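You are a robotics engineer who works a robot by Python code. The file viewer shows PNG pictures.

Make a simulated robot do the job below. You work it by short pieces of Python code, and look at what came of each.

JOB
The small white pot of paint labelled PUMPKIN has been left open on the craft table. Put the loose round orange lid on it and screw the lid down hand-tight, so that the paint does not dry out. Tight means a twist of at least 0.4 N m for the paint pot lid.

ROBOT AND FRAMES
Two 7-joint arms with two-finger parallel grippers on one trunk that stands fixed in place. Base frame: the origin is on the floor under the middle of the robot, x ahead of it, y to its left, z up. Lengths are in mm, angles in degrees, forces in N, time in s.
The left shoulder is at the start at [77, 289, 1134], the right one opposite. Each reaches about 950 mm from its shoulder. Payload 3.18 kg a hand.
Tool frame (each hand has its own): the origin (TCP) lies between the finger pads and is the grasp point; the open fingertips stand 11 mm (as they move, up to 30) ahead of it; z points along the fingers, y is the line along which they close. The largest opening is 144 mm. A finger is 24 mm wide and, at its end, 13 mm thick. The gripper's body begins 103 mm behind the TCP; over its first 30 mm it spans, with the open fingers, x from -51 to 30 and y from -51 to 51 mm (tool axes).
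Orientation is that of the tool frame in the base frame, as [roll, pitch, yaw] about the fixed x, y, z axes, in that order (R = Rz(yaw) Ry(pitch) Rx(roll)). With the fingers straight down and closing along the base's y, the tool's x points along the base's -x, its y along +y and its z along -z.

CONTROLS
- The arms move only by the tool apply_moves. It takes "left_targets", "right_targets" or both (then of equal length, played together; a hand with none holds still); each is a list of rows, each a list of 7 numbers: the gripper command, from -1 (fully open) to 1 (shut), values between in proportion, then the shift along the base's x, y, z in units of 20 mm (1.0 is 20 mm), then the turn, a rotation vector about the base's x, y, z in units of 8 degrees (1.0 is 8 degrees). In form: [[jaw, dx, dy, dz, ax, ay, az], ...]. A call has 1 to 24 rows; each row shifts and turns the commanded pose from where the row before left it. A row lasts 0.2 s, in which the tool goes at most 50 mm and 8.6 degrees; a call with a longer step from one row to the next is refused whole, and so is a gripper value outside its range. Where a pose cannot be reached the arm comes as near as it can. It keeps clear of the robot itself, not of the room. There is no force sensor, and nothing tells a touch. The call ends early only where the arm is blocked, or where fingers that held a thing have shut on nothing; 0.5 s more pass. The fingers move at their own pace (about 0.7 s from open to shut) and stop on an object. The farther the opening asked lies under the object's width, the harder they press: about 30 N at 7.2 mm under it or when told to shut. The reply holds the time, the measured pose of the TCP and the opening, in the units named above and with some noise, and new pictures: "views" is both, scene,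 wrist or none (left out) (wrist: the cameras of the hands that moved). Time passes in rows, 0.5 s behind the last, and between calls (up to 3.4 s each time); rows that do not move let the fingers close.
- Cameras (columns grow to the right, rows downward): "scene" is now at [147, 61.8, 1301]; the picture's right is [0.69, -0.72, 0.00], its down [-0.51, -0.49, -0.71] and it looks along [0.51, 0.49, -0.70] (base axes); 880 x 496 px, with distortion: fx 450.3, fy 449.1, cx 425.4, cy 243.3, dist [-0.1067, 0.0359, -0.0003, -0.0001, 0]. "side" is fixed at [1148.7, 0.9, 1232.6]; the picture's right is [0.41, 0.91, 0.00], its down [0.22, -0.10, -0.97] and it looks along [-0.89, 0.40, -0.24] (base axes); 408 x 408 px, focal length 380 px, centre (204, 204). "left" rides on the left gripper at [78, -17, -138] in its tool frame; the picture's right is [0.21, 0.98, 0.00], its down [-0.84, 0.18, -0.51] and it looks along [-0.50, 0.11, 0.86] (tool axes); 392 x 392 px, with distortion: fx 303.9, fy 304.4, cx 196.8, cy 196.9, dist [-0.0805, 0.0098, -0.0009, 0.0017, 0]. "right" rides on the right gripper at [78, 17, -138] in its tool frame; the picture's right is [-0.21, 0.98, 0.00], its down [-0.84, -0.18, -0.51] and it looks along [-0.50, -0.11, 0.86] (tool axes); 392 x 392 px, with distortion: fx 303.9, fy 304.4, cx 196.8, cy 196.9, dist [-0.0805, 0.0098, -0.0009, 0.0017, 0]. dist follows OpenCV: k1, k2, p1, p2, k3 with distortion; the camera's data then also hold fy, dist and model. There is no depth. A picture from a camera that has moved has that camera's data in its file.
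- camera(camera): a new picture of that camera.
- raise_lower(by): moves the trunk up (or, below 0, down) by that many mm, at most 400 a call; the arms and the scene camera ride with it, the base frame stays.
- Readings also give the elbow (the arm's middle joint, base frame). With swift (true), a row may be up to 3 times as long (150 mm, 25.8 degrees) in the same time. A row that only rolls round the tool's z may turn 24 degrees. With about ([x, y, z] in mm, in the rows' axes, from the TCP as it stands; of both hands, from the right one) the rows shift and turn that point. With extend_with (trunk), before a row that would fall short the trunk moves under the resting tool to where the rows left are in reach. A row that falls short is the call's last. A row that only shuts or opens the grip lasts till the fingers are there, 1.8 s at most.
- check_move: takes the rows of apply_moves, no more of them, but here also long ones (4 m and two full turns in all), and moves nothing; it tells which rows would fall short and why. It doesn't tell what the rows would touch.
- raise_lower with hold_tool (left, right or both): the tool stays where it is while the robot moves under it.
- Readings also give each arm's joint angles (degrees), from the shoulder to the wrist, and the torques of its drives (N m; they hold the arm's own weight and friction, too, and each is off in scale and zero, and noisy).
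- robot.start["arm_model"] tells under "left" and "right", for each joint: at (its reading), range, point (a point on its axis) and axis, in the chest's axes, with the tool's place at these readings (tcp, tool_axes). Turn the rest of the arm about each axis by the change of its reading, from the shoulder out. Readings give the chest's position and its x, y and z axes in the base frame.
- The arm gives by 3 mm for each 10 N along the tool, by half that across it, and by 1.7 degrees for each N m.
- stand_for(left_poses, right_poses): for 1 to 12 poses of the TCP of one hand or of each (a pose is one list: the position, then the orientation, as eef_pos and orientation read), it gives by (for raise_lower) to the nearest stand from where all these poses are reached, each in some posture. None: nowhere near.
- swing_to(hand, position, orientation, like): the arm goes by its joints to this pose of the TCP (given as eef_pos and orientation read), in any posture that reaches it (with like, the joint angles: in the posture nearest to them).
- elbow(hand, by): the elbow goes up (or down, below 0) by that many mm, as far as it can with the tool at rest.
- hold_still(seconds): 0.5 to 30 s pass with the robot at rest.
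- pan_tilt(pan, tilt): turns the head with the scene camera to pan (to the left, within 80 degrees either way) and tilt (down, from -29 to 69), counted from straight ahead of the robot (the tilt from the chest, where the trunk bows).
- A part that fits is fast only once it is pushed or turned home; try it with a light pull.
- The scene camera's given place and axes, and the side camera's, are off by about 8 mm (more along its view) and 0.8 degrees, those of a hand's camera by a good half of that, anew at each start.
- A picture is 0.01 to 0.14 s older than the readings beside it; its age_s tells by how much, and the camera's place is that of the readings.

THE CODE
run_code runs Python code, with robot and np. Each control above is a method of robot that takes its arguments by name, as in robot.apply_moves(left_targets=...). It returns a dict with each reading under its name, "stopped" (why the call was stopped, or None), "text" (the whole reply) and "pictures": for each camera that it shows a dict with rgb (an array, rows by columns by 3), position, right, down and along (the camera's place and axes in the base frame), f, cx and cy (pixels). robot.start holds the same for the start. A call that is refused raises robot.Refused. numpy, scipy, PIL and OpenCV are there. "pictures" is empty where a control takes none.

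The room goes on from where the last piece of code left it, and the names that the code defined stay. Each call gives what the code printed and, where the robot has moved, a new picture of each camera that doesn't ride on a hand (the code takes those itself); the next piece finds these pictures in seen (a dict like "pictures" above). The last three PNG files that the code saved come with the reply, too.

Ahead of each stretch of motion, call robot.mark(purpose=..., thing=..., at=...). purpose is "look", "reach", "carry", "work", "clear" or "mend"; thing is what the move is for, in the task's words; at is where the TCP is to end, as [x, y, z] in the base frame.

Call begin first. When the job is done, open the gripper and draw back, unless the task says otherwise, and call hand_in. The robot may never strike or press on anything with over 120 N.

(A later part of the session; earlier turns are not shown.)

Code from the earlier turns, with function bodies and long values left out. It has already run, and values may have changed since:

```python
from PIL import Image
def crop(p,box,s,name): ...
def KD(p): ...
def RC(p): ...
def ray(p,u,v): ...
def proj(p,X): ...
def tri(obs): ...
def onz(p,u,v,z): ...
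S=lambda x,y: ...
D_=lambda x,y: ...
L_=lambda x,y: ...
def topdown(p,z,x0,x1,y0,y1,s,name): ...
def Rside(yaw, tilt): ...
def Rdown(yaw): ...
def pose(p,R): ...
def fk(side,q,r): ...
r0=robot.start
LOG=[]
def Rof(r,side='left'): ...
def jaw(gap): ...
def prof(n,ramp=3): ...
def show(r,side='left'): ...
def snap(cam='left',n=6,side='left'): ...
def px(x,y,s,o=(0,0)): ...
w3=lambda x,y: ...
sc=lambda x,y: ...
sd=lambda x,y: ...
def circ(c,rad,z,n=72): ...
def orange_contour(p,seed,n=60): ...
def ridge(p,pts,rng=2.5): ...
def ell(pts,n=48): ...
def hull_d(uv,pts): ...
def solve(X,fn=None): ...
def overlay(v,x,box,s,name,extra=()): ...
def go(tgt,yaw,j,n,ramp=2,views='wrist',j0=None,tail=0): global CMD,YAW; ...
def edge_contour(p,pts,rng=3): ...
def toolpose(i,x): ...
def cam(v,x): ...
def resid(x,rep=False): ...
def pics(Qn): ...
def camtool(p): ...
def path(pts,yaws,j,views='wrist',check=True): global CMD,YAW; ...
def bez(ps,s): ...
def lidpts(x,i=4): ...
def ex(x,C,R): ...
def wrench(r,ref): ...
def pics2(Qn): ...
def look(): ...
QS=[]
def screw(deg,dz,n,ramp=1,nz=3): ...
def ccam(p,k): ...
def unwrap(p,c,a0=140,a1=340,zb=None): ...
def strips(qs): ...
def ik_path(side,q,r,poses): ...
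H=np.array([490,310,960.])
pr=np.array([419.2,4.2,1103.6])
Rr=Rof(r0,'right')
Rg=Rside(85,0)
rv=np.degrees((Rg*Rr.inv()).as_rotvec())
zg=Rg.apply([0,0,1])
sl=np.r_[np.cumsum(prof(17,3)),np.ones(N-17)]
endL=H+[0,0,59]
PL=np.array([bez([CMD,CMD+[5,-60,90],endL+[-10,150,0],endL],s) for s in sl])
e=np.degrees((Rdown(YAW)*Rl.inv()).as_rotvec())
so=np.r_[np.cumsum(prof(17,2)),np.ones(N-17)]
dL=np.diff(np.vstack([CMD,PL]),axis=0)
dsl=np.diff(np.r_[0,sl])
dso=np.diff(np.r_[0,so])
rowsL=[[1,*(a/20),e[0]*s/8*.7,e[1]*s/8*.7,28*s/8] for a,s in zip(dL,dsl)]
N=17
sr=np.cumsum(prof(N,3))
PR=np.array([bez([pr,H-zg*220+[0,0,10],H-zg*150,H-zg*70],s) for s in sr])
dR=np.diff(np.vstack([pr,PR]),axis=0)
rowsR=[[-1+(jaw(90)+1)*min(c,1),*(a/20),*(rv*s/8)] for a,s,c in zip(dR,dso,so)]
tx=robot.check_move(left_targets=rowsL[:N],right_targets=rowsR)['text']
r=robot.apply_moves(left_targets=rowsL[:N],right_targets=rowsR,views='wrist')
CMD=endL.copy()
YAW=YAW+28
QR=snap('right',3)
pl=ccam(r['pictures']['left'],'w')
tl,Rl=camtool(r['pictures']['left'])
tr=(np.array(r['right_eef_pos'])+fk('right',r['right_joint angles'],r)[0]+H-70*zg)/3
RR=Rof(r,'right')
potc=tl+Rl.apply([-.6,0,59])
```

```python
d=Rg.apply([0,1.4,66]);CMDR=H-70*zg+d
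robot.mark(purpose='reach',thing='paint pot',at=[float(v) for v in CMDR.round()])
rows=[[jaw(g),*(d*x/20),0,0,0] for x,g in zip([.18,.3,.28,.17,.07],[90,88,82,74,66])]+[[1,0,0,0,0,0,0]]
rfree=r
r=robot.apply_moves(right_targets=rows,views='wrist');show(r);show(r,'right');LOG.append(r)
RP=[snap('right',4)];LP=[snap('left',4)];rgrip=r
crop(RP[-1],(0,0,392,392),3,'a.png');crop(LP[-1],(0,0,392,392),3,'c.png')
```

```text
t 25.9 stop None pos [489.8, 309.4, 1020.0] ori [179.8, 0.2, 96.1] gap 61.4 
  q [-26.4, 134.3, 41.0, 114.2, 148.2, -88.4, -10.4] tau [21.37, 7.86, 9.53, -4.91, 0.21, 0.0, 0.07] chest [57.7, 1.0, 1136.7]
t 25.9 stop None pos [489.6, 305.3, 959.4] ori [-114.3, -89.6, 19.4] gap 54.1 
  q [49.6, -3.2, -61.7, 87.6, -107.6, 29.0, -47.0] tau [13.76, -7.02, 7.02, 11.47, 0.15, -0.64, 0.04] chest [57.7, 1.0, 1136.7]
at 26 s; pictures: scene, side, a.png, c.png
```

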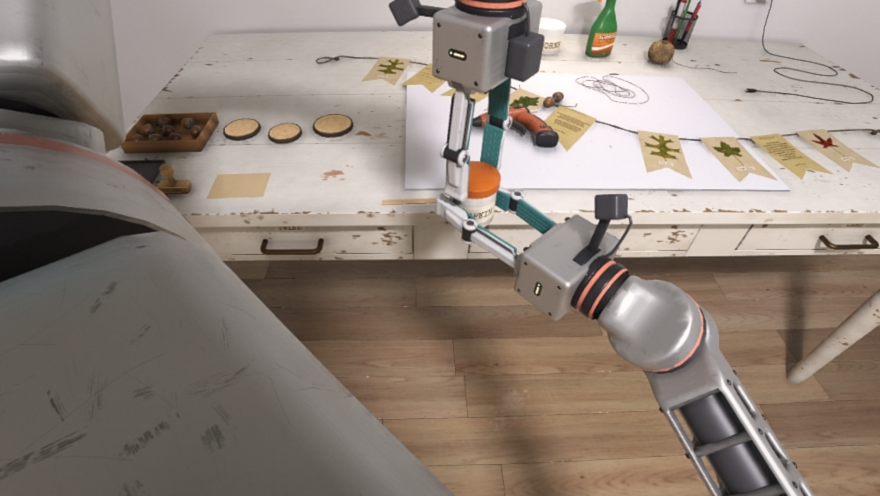

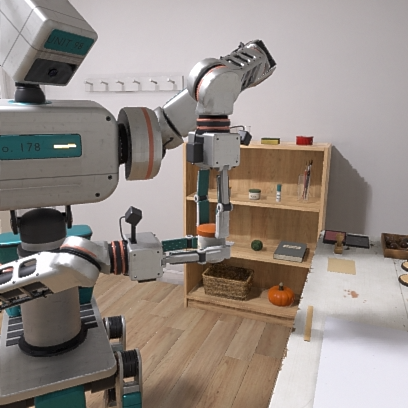

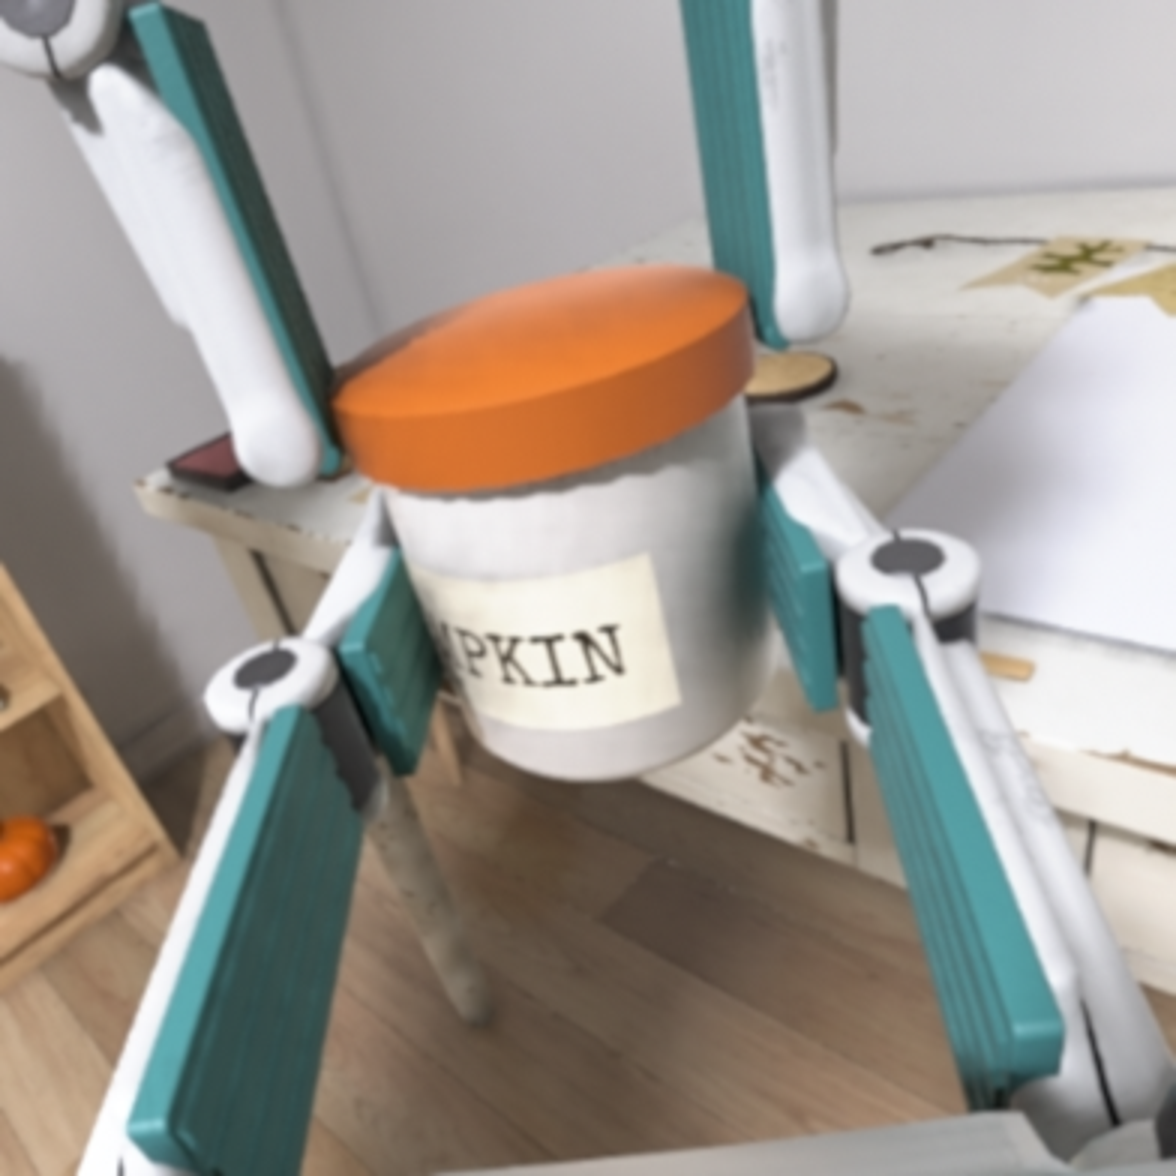

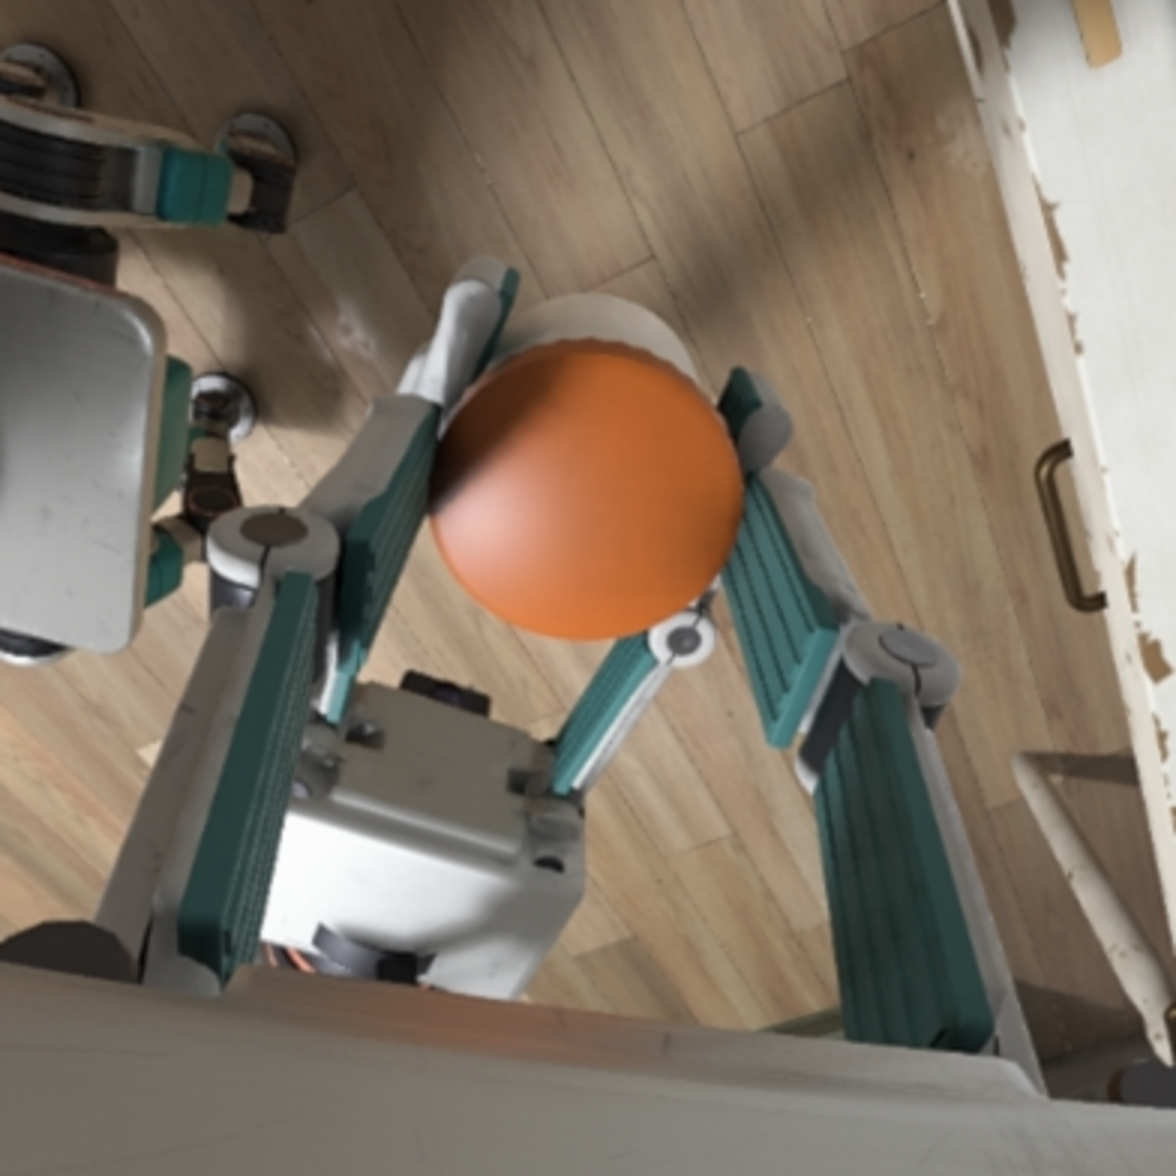

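```python
robot.mark(purpose='work',thing='orange lid',at=[490,310,1019])
TT=[]
def tight(deg):
    global YAW
    n=int(np.ceil(deg/6))
    r=robot.apply_moves(left_targets=[[1,0,0,0,0,0,-deg/8/n]]*n,views='wrist');YAW-=deg;LOG.append(r)
    lag=np.degrees((Rof(r)*Rdown(YAW).inv()).as_rotvec())[2];lagr=np.degrees((Rof(r,'right')*Rg.inv()).as_rotvec())[2]
    print('yaw',YAW,'stop',r['stopped'],'tau7',r['left_joint torques'][6],'lagL %.2f lagR %.2f'%(lag,lagr),'gaps',r['left_finger_gap'],r['right_finger_gap'],'\n   L',r['left_joint torques'],'R',r['right_joint torques'])
    RP.append(snap('right',3));LP.append(snap('left',3));TT.append((YAW,r['left_joint torques'][6]))
    return r
r=tight(3)
if r['left_joint torques'][6]>-.4: r=tight(4)
def cmp():
    Image.fromarray(np.hstack([np.array(Image.fromarray(p['rgb']).crop((70,60,310,280)).resize((720,660),Image.BICUBIC)) for p in (RP[0],RP[-1])])).save('a.png')
    Image.fromarray(np.hstack([np.array(Image.fromarray(p['rgb']).crop((120,80,270,220)).resize((750,700),Image.BICUBIC)) for p in (LP[0],LP[-1])])).save('c.png')
cmp()
```

```text
yaw -87.0 stop None tau7 -0.31 lagL 0.80 lagR -0.30 gaps 61.4 54.1 
   L [20.62, 8.5, 9.97, -4.92, 0.24, -0.3, -0.31] R [13.61, -7.72, 7.77, 10.46, 0.14, -0.64, -0.05]
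yaw -91.0 stop None tau7 -0.47 lagL 0.70 lagR -0.50 gaps 61.4 54.1 
   L [20.74, 7.82, 10.43, -3.64, 0.46, -0.22, -0.47] R [14.11, -6.68, 7.96, 9.37, 0.04, -0.7, 0.24]
at 27 s; pictures: scene, side, a.png, c.png
```

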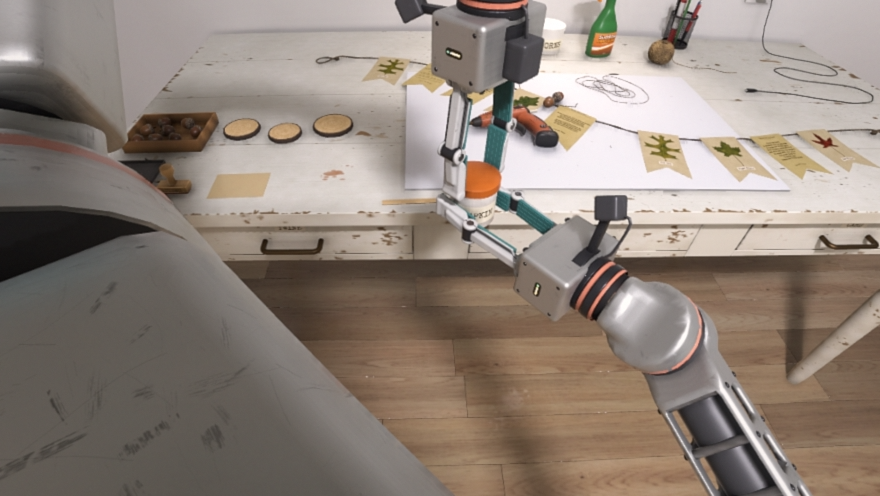

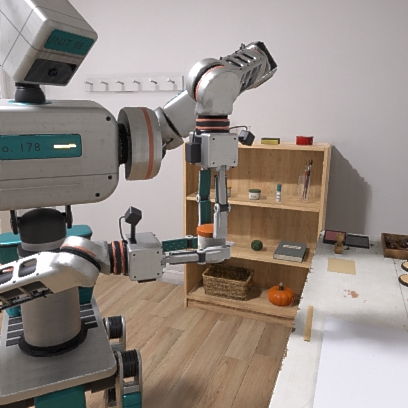

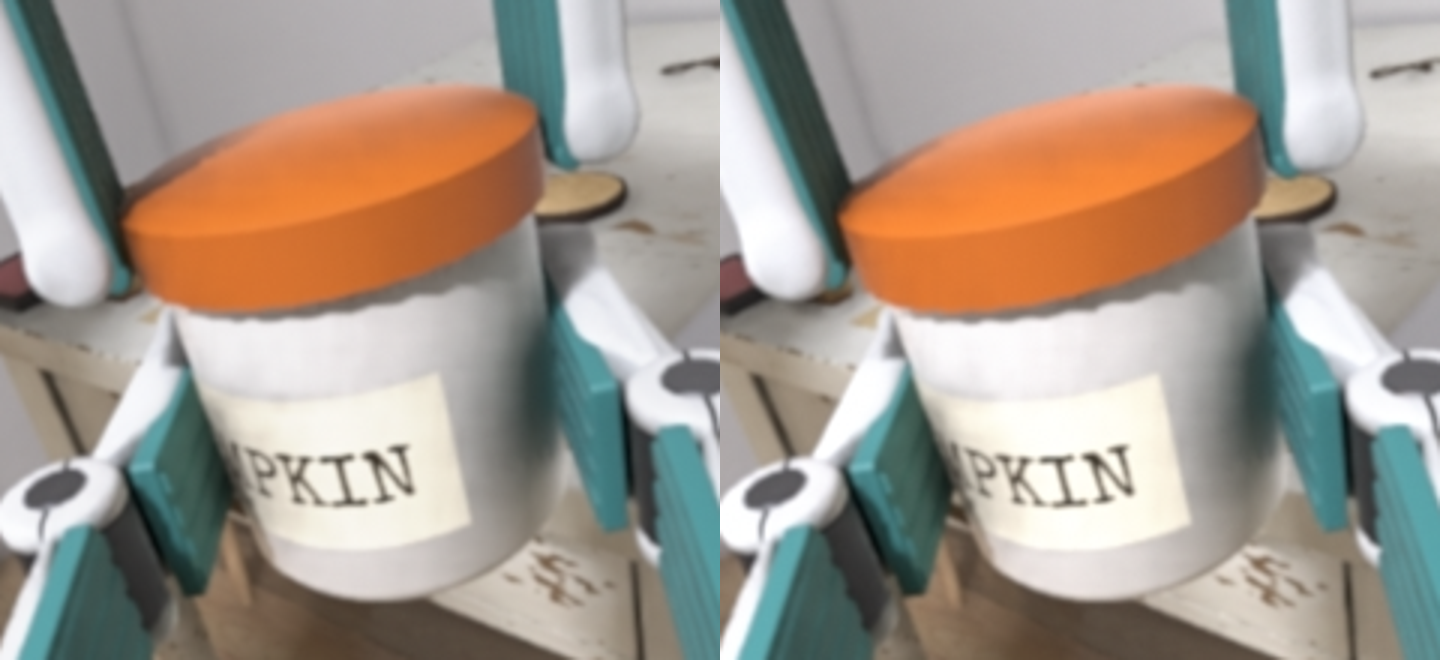

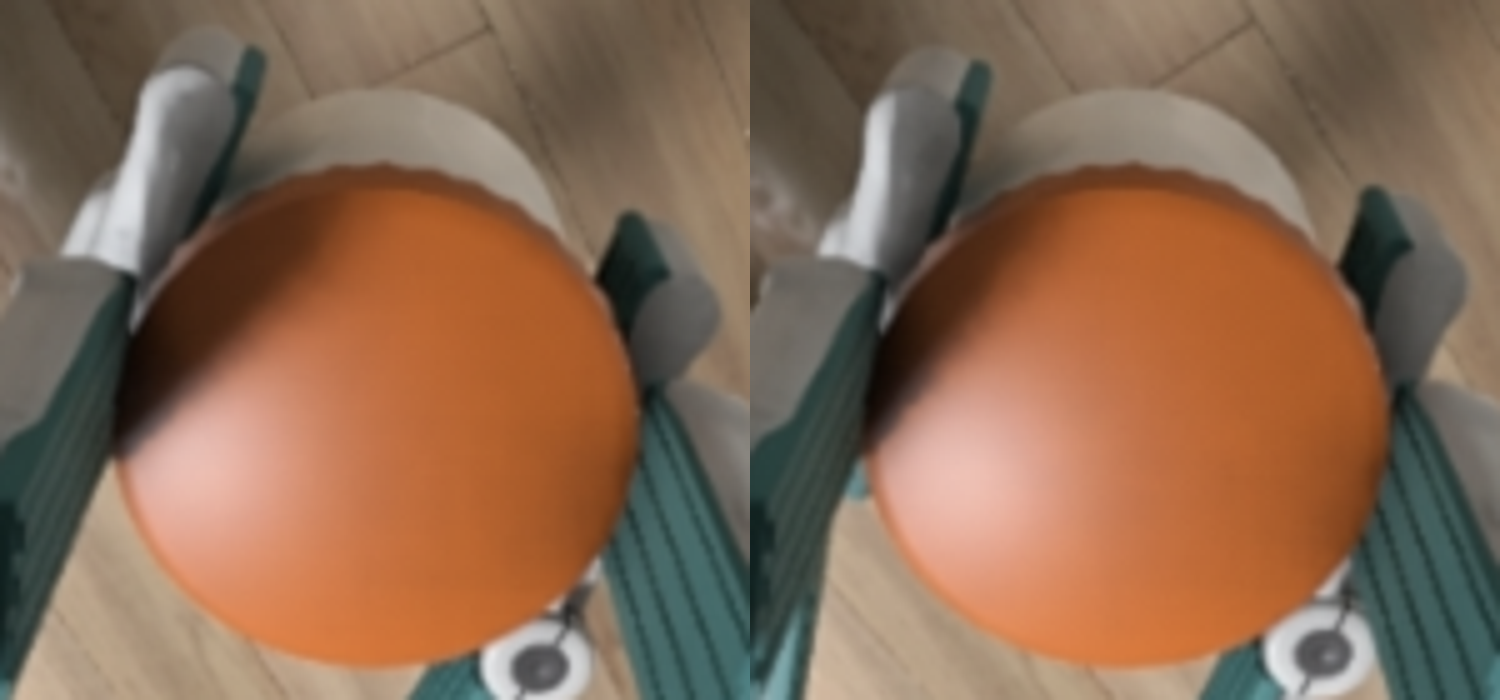

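```python
r=tight(7);cmp()
```

```text
yaw -98.0 stop None tau7 -0.67 lagL 1.00 lagR -0.80 gaps 61.4 54.1 
   L [20.63, 7.75, 10.35, -3.65, 0.59, -0.41, -0.67] R [13.4, -6.06, 7.75, 9.28, 0.04, -0.65, 0.27]
at 28 s; pictures: scene, side, a.png, c.png
```

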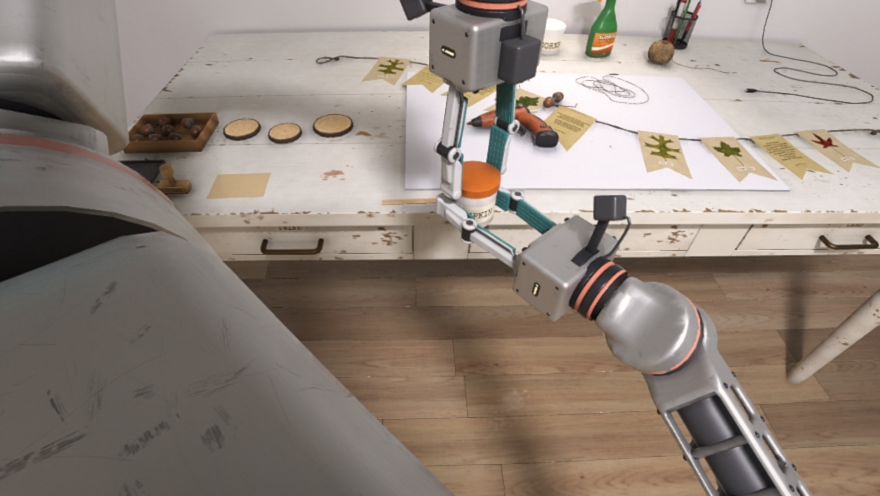

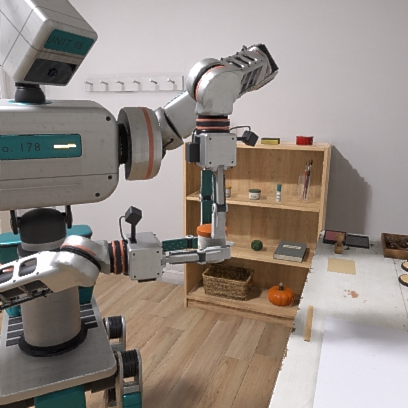

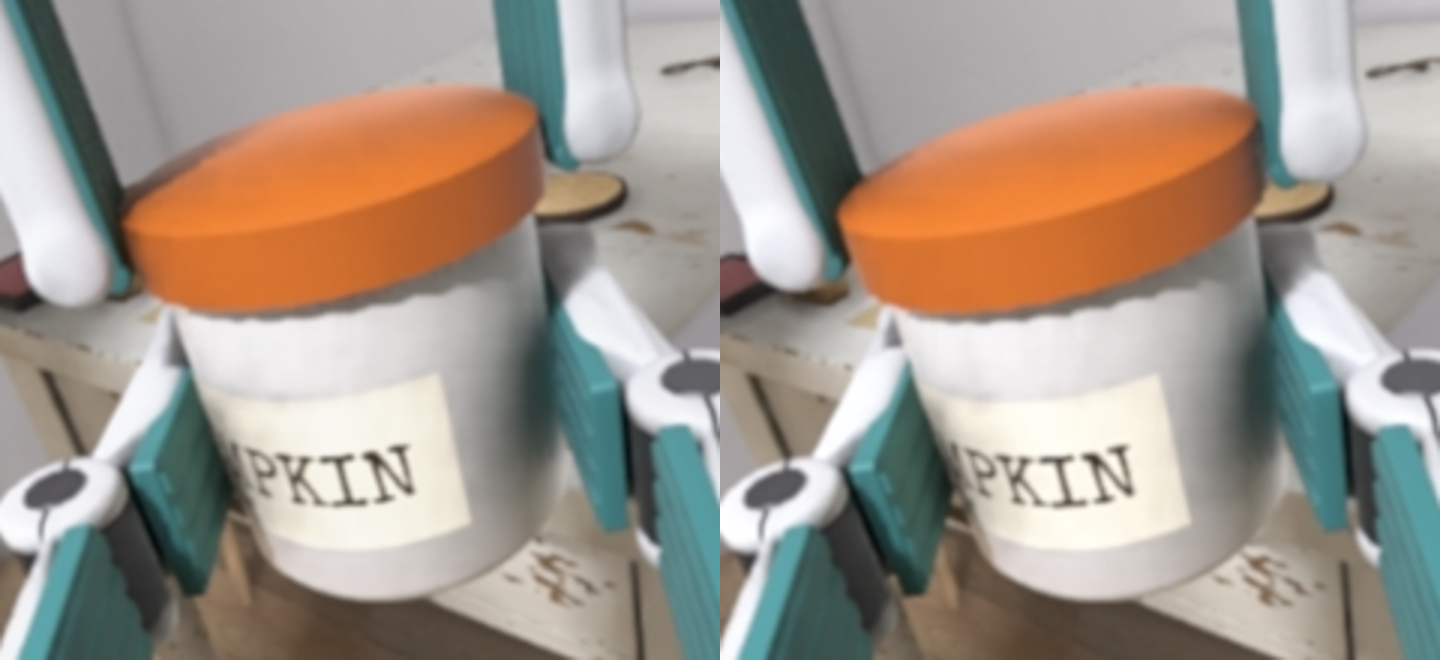

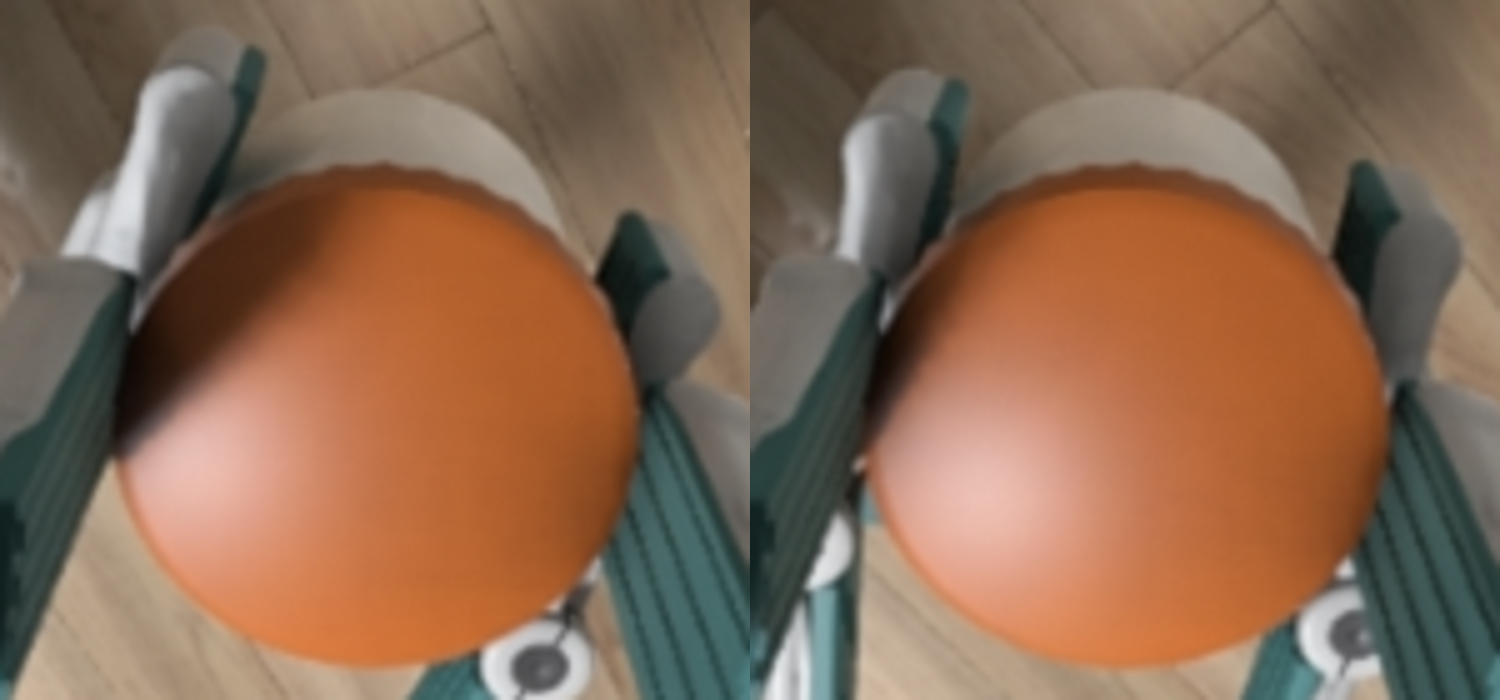

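```python
r=tight(5);cmp()
```

```text
yaw -103.0 stop None tau7 -0.84 lagL 1.40 lagR -0.90 gaps 61.4 54.1 
   L [20.51, 8.11, 10.66, -2.57, 0.85, -0.18, -0.84] R [13.4, -5.82, 8.16, 9.18, 0.0, -0.78, 0.13]
at 29 s; pictures: scene, side, a.png, c.png
```

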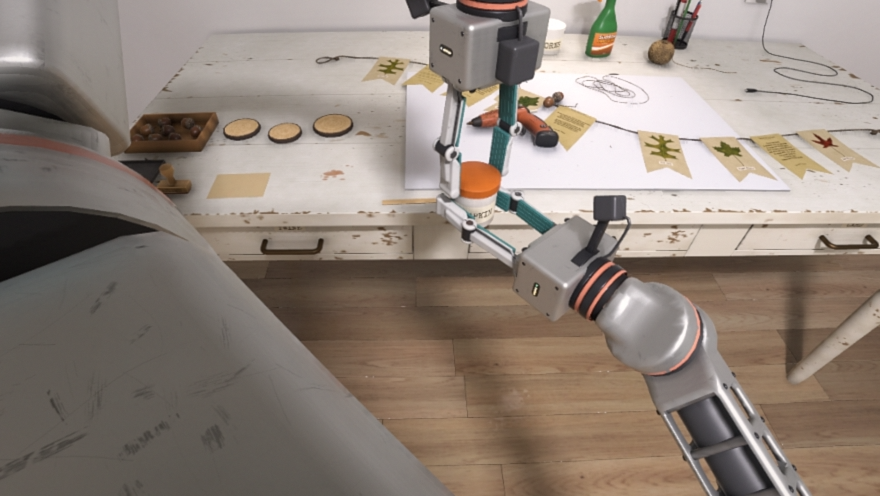

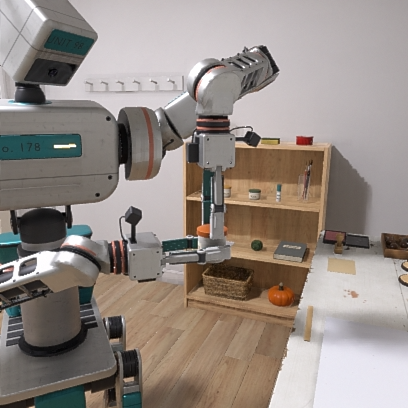

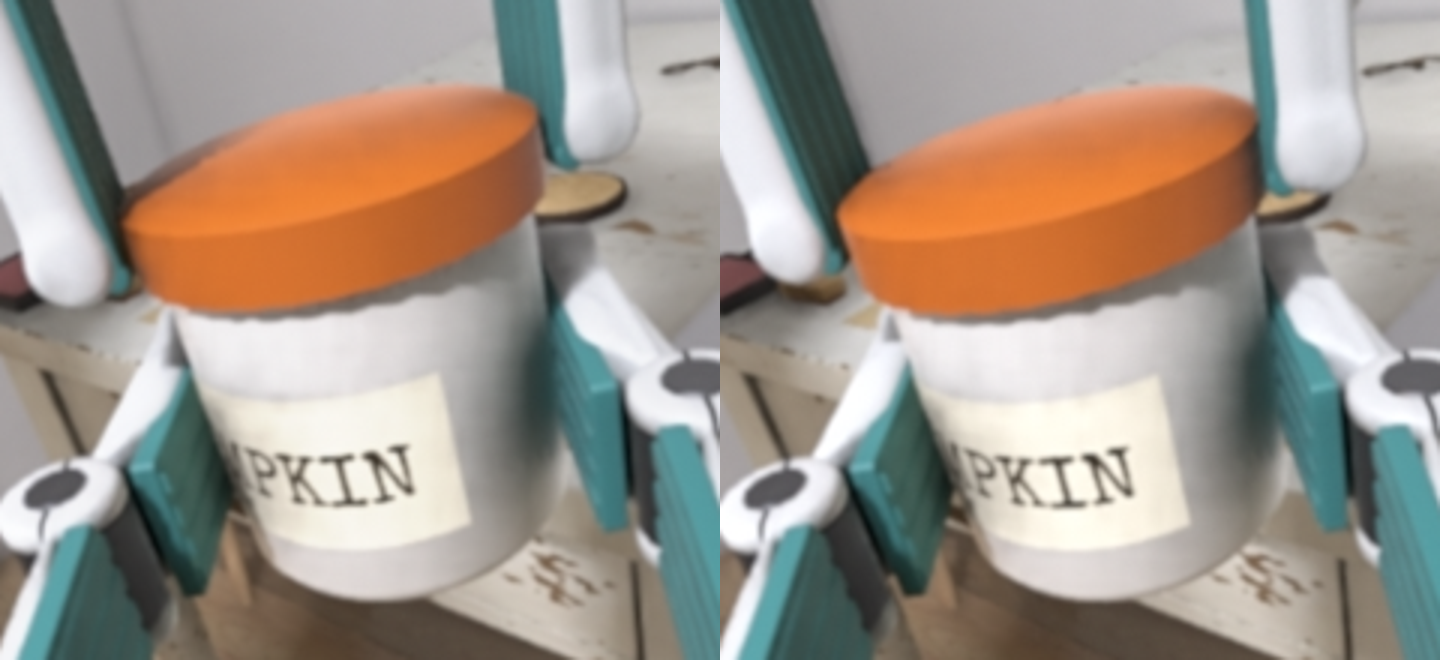

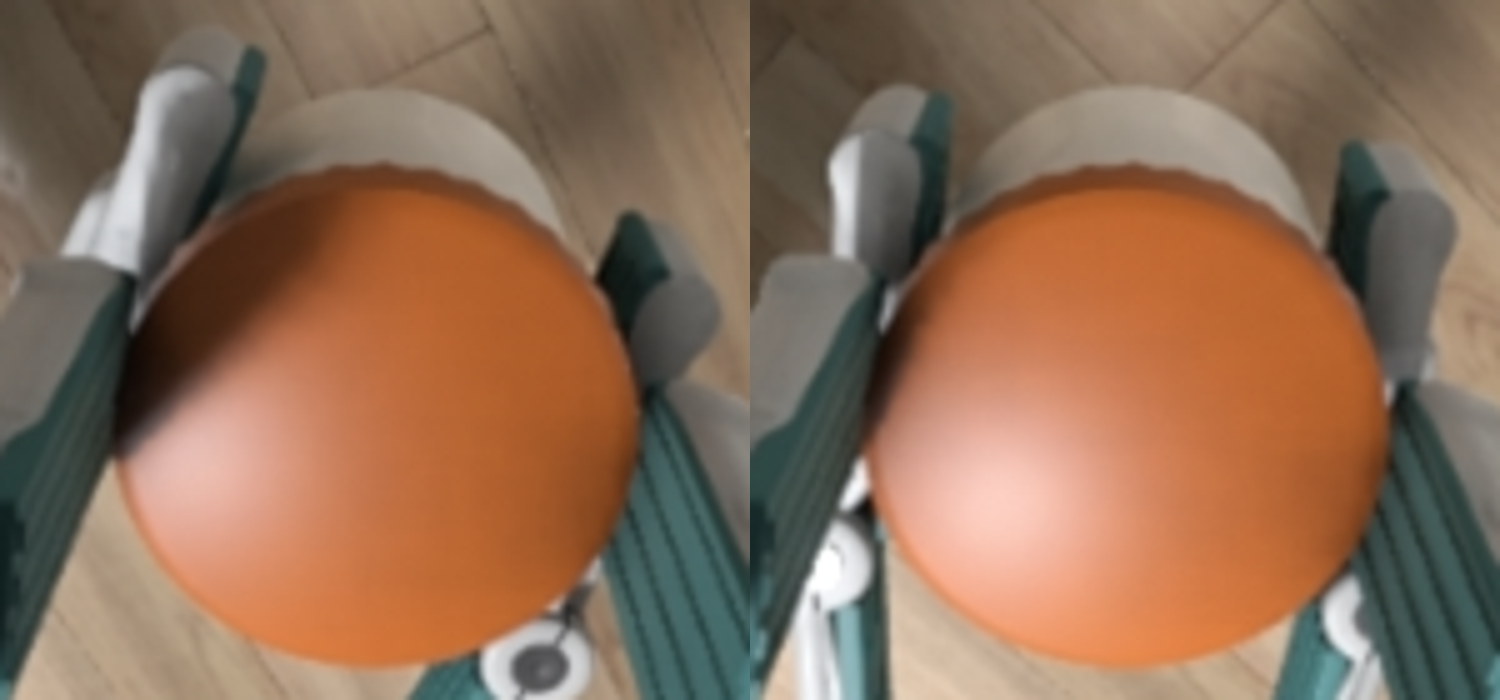

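```python
backR=CMDR-zg*120
robot.mark(purpose='clear',thing='paint pot',at=[float(v) for v in backR.round()])
r=robot.apply_moves(right_targets=[[jaw(92),0,0,0,0,0,0]],views='wrist');show(r);show(r,'right');LOG.append(r)
RP.append(snap('right',3));LP.append(snap('left',3));cmp()
```

```text
t 29.3 stop None pos [489.9, 309.3, 1018.8] ori [179.9, 0.3, 77.1] gap 61.4 
  q [-29.4, 132.3, 45.2, 114.0, 147.7, -91.8, -26.6] tau [22.29, 8.5, 10.0, -5.35, -0.17, 0.0, 0.07] chest [57.7, 1.0, 1136.7]
t 29.3 stop None pos [491.0, 305.8, 959.6] ori [-161.1, -89.8, 66.0] gap 92.3 
  q [49.6, -3.2, -61.7, 87.5, -108.2, 28.9, -46.6] tau [13.6, -6.71, 6.05, 11.1, 0.21, -0.54, 0.06] chest [57.7, 1.0, 1136.7]
at 29 s; pictures: scene, side, a.png, c.png
```

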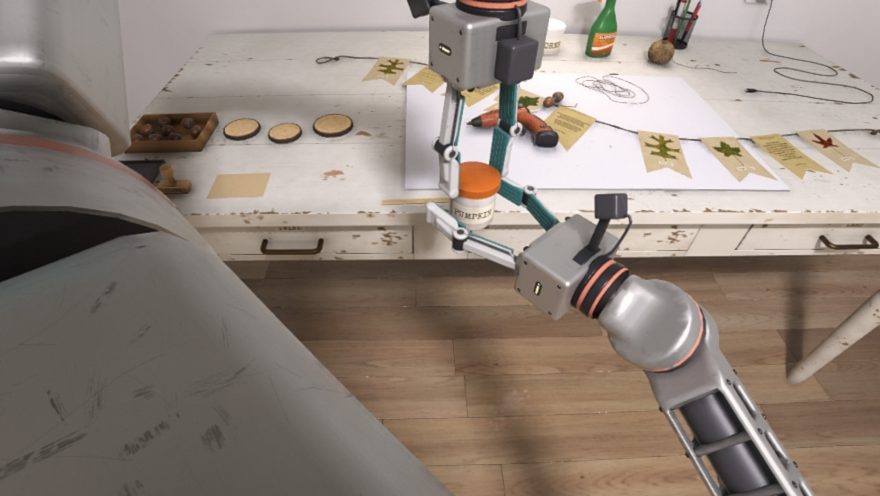

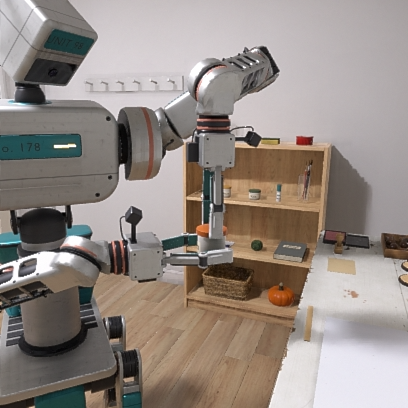

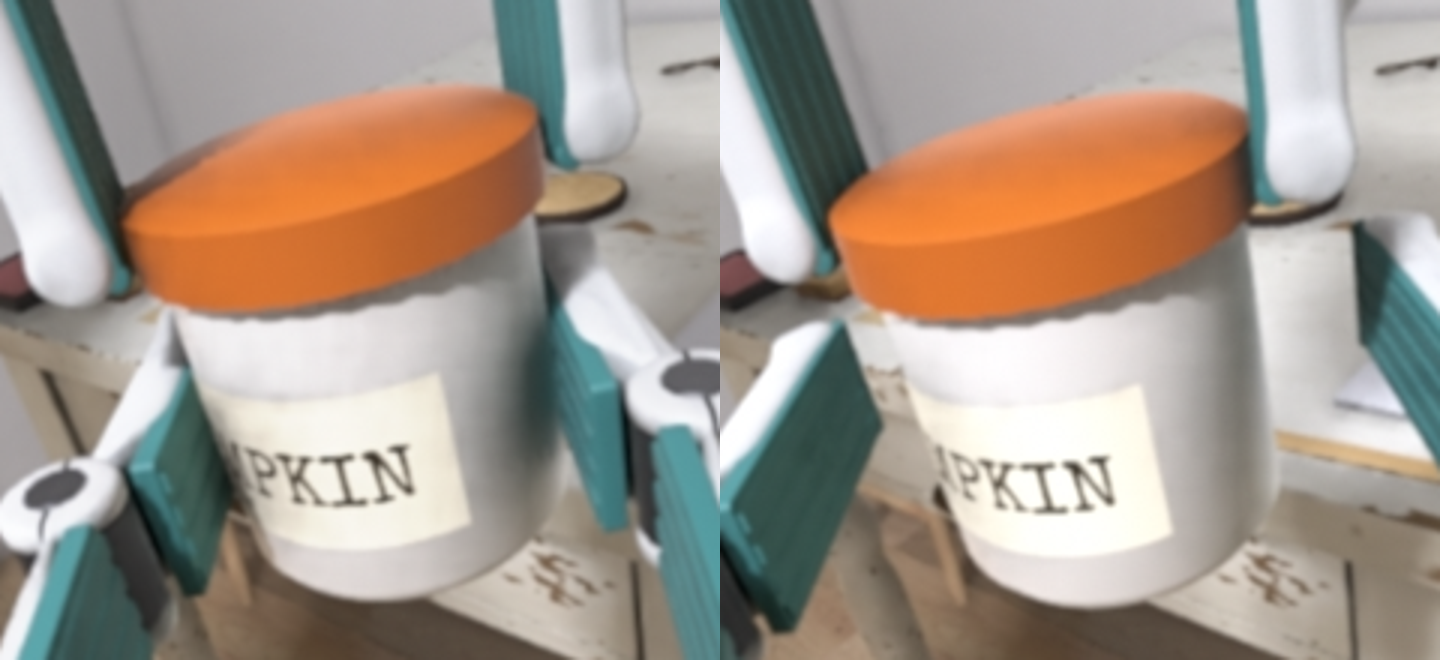

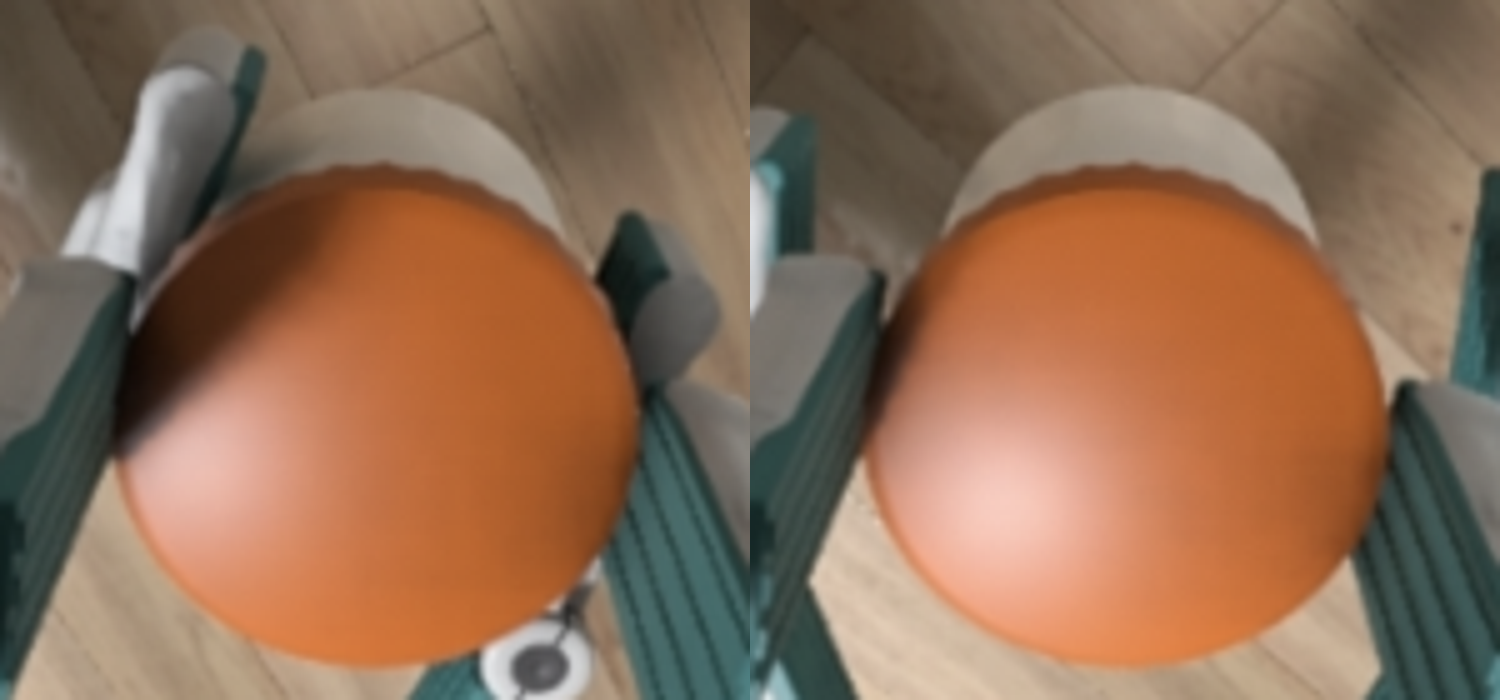

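```python
end=np.array([457.2,753.3,882.2]);above=end+[0,0,10]
robot.mark(purpose='carry',thing='closed paint pot',at=[457,753,883])
ss=np.cumsum(prof(17,3))
PL=np.array([bez([CMD,CMD+[8,170,0],above+[0,-15,95],above],s) for s in ss]+[end+[0,0,5],end+[0,0,2],end])
ss=np.r_[ss,1,1,1];dL=np.diff(np.vstack([CMD,PL]),axis=0)
rowsL=[[1,*(a/20),0,0,2*s/8] for a,s in zip(dL,np.diff(np.r_[0,ss]))]
w=np.r_[prof(8,2),np.zeros(12)]
rowsR=[[jaw(92+52*min(c,1)),*(-zg*120*x/20),0,0,0] for x,c in zip(w,np.cumsum(w))]
tx=robot.check_move(left_targets=rowsL,right_targets=rowsR)['text'];print(tx);assert 'every row' in tx
r=robot.apply_moves(left_targets=rowsL,right_targets=rowsR,views='wrist');show(r);show(r,'right');LOG.append(r)
CMD=end;YAW+=2
q=look();print(camtool(q['left'])[0],fk('left',r['left_joint angles'],r)[0]);strips([QS[0],q])
```

```text
every row is in reach
t 33.7 stop None pos [457.5, 753.0, 884.1] ori [-180.0, -0.2, 79.0] gap 61.4 
  q [-30.8, 97.4, 30.5, 73.4, 129.0, -101.0, -82.6] tau [13.34, 19.02, 10.08, -1.33, 0.07, 0.11, -0.02] chest [57.8, 0.9, 1136.4]
t 33.7 stop None pos [480.4, 185.8, 960.3] ori [-68.0, -89.8, -27.0] gap 143.8 
  q [45.5, 14.1, -58.0, 105.3, -103.8, 31.9, -47.0] tau [12.93, -3.57, 7.46, 9.34, 0.27, -0.62, 0.05] chest [57.8, 0.9, 1136.4]
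[457.76 752.66 882.98] [457.44 753.71 884.29]
at 34 s; pictures: scene, side, c.png, a.png, b.png
```

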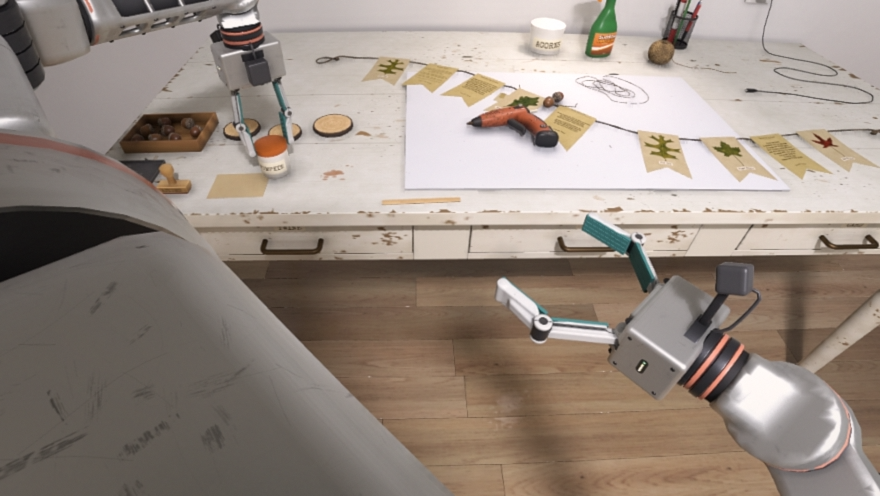

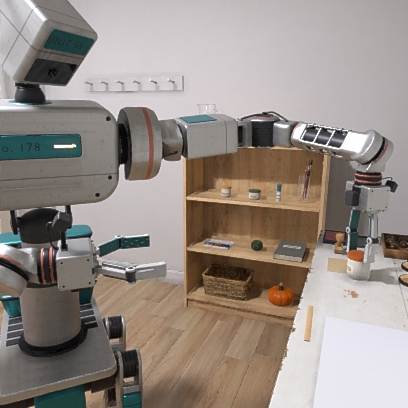

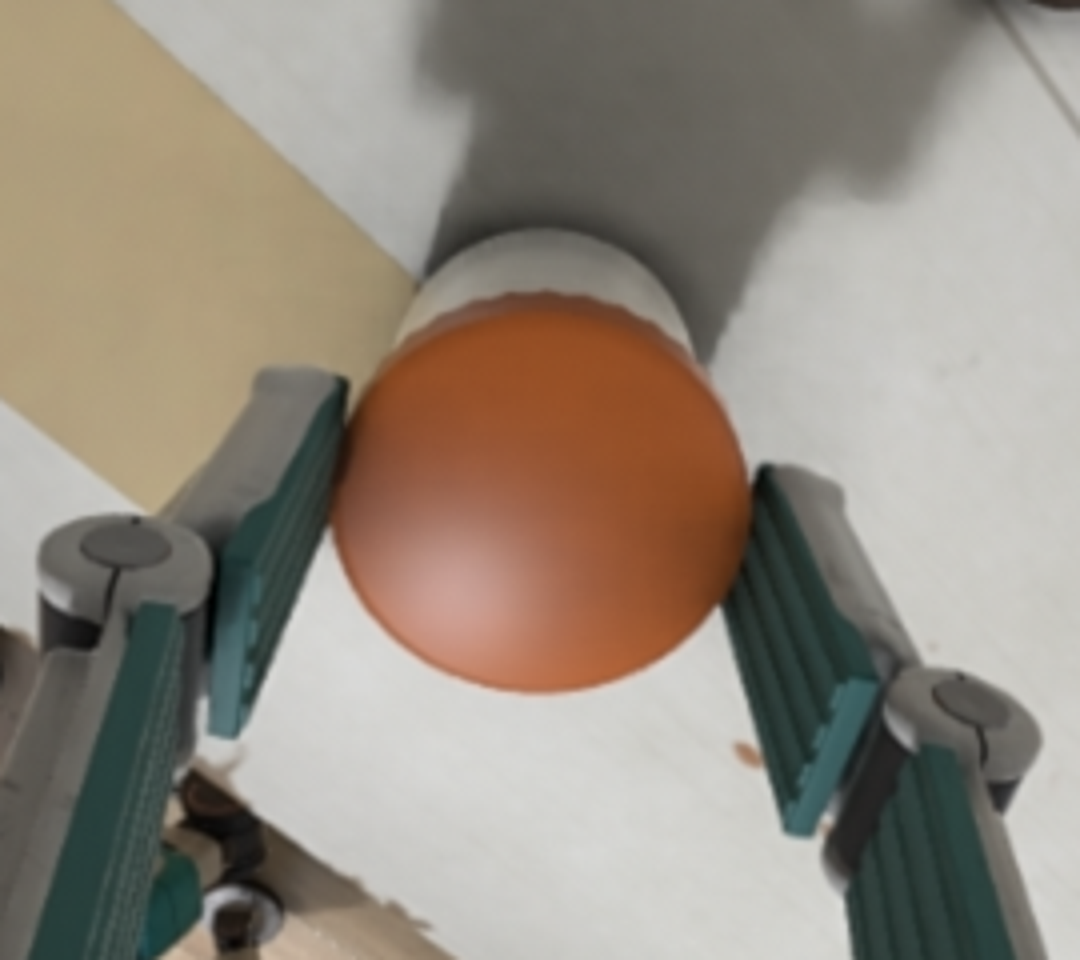

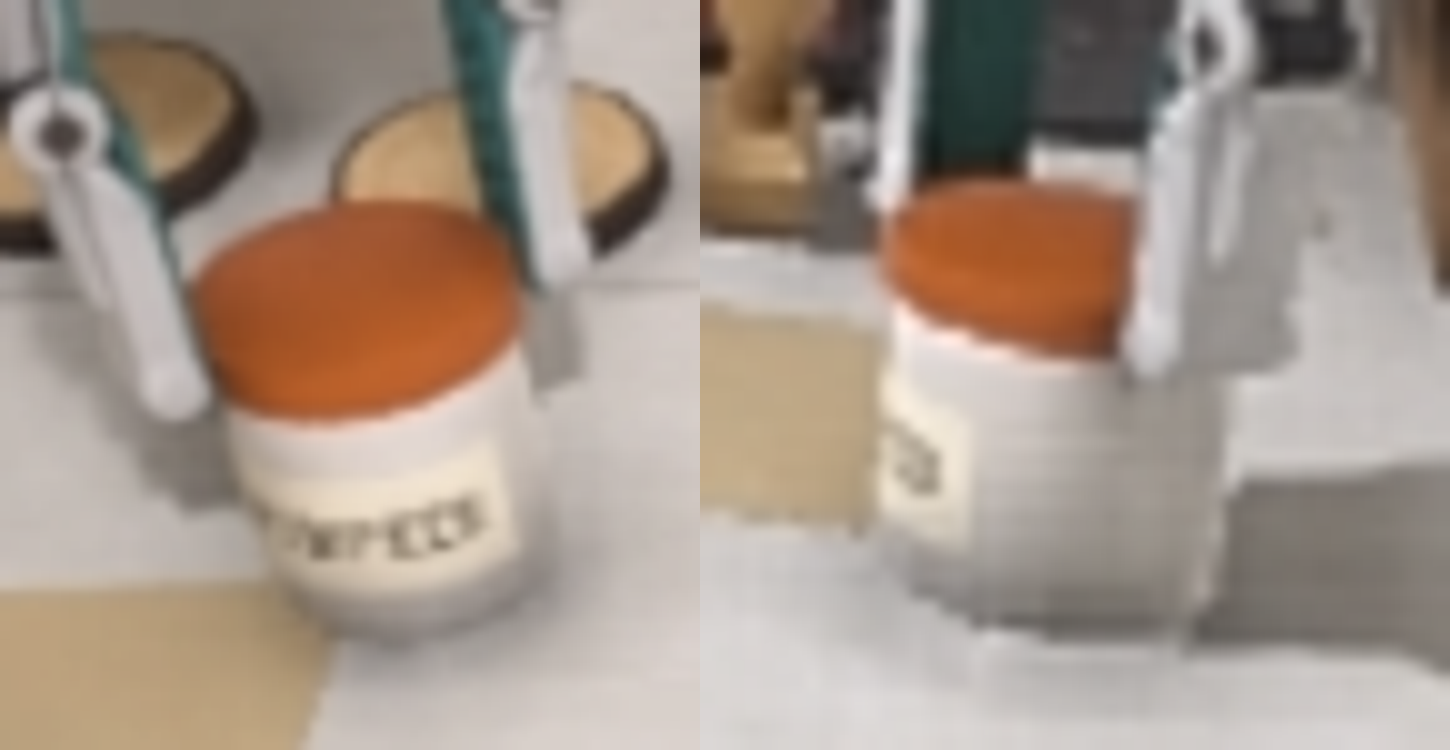

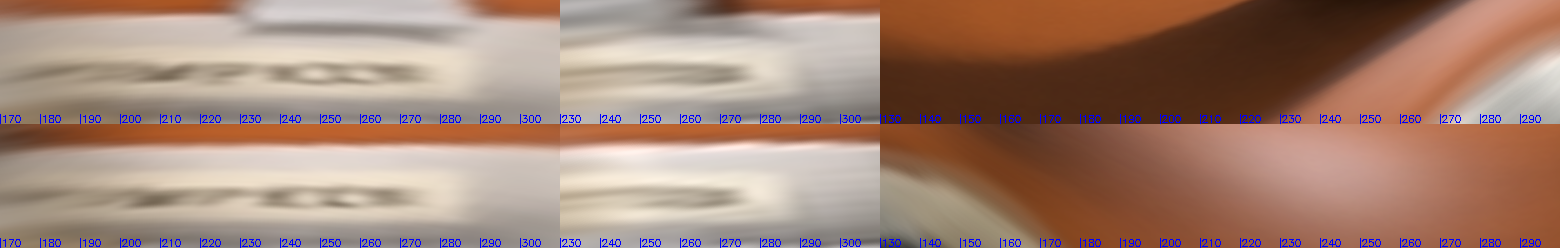

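```python
end=CMD+[-25,-50,125]
robot.mark(purpose='clear',thing='closed paint pot',at=[float(v) for v in end.round()])
ss=np.cumsum(prof(7,2))
pts=[CMD]+[bez([CMD,CMD+[0,0,85],end],s) for s in ss]
r=path(pts,[YAW]*8,[jaw(92)]+[jaw(92+52*min(s,1)) for s in ss]);look();
```

```text
t 36.3 stop None pos [430.7, 704.1, 1008.0] ori [179.9, 0.0, 79.1] gap 143.7 
  q [-13.3, 92.5, 38.0, 85.0, 142.4, -136.7, -53.0] tau [12.19, 21.89, 10.9, 0.27, -0.06, 0.01, 0.03] chest [57.7, 1.1, 1136.7]
  camtool [ 432.19  703.24 1006.34] [179.81  -0.06  79.05] cmd [ 432.2  703.3 1007.2] -101.0
at 36 s; pictures: scene, side, c.png, a.png
```

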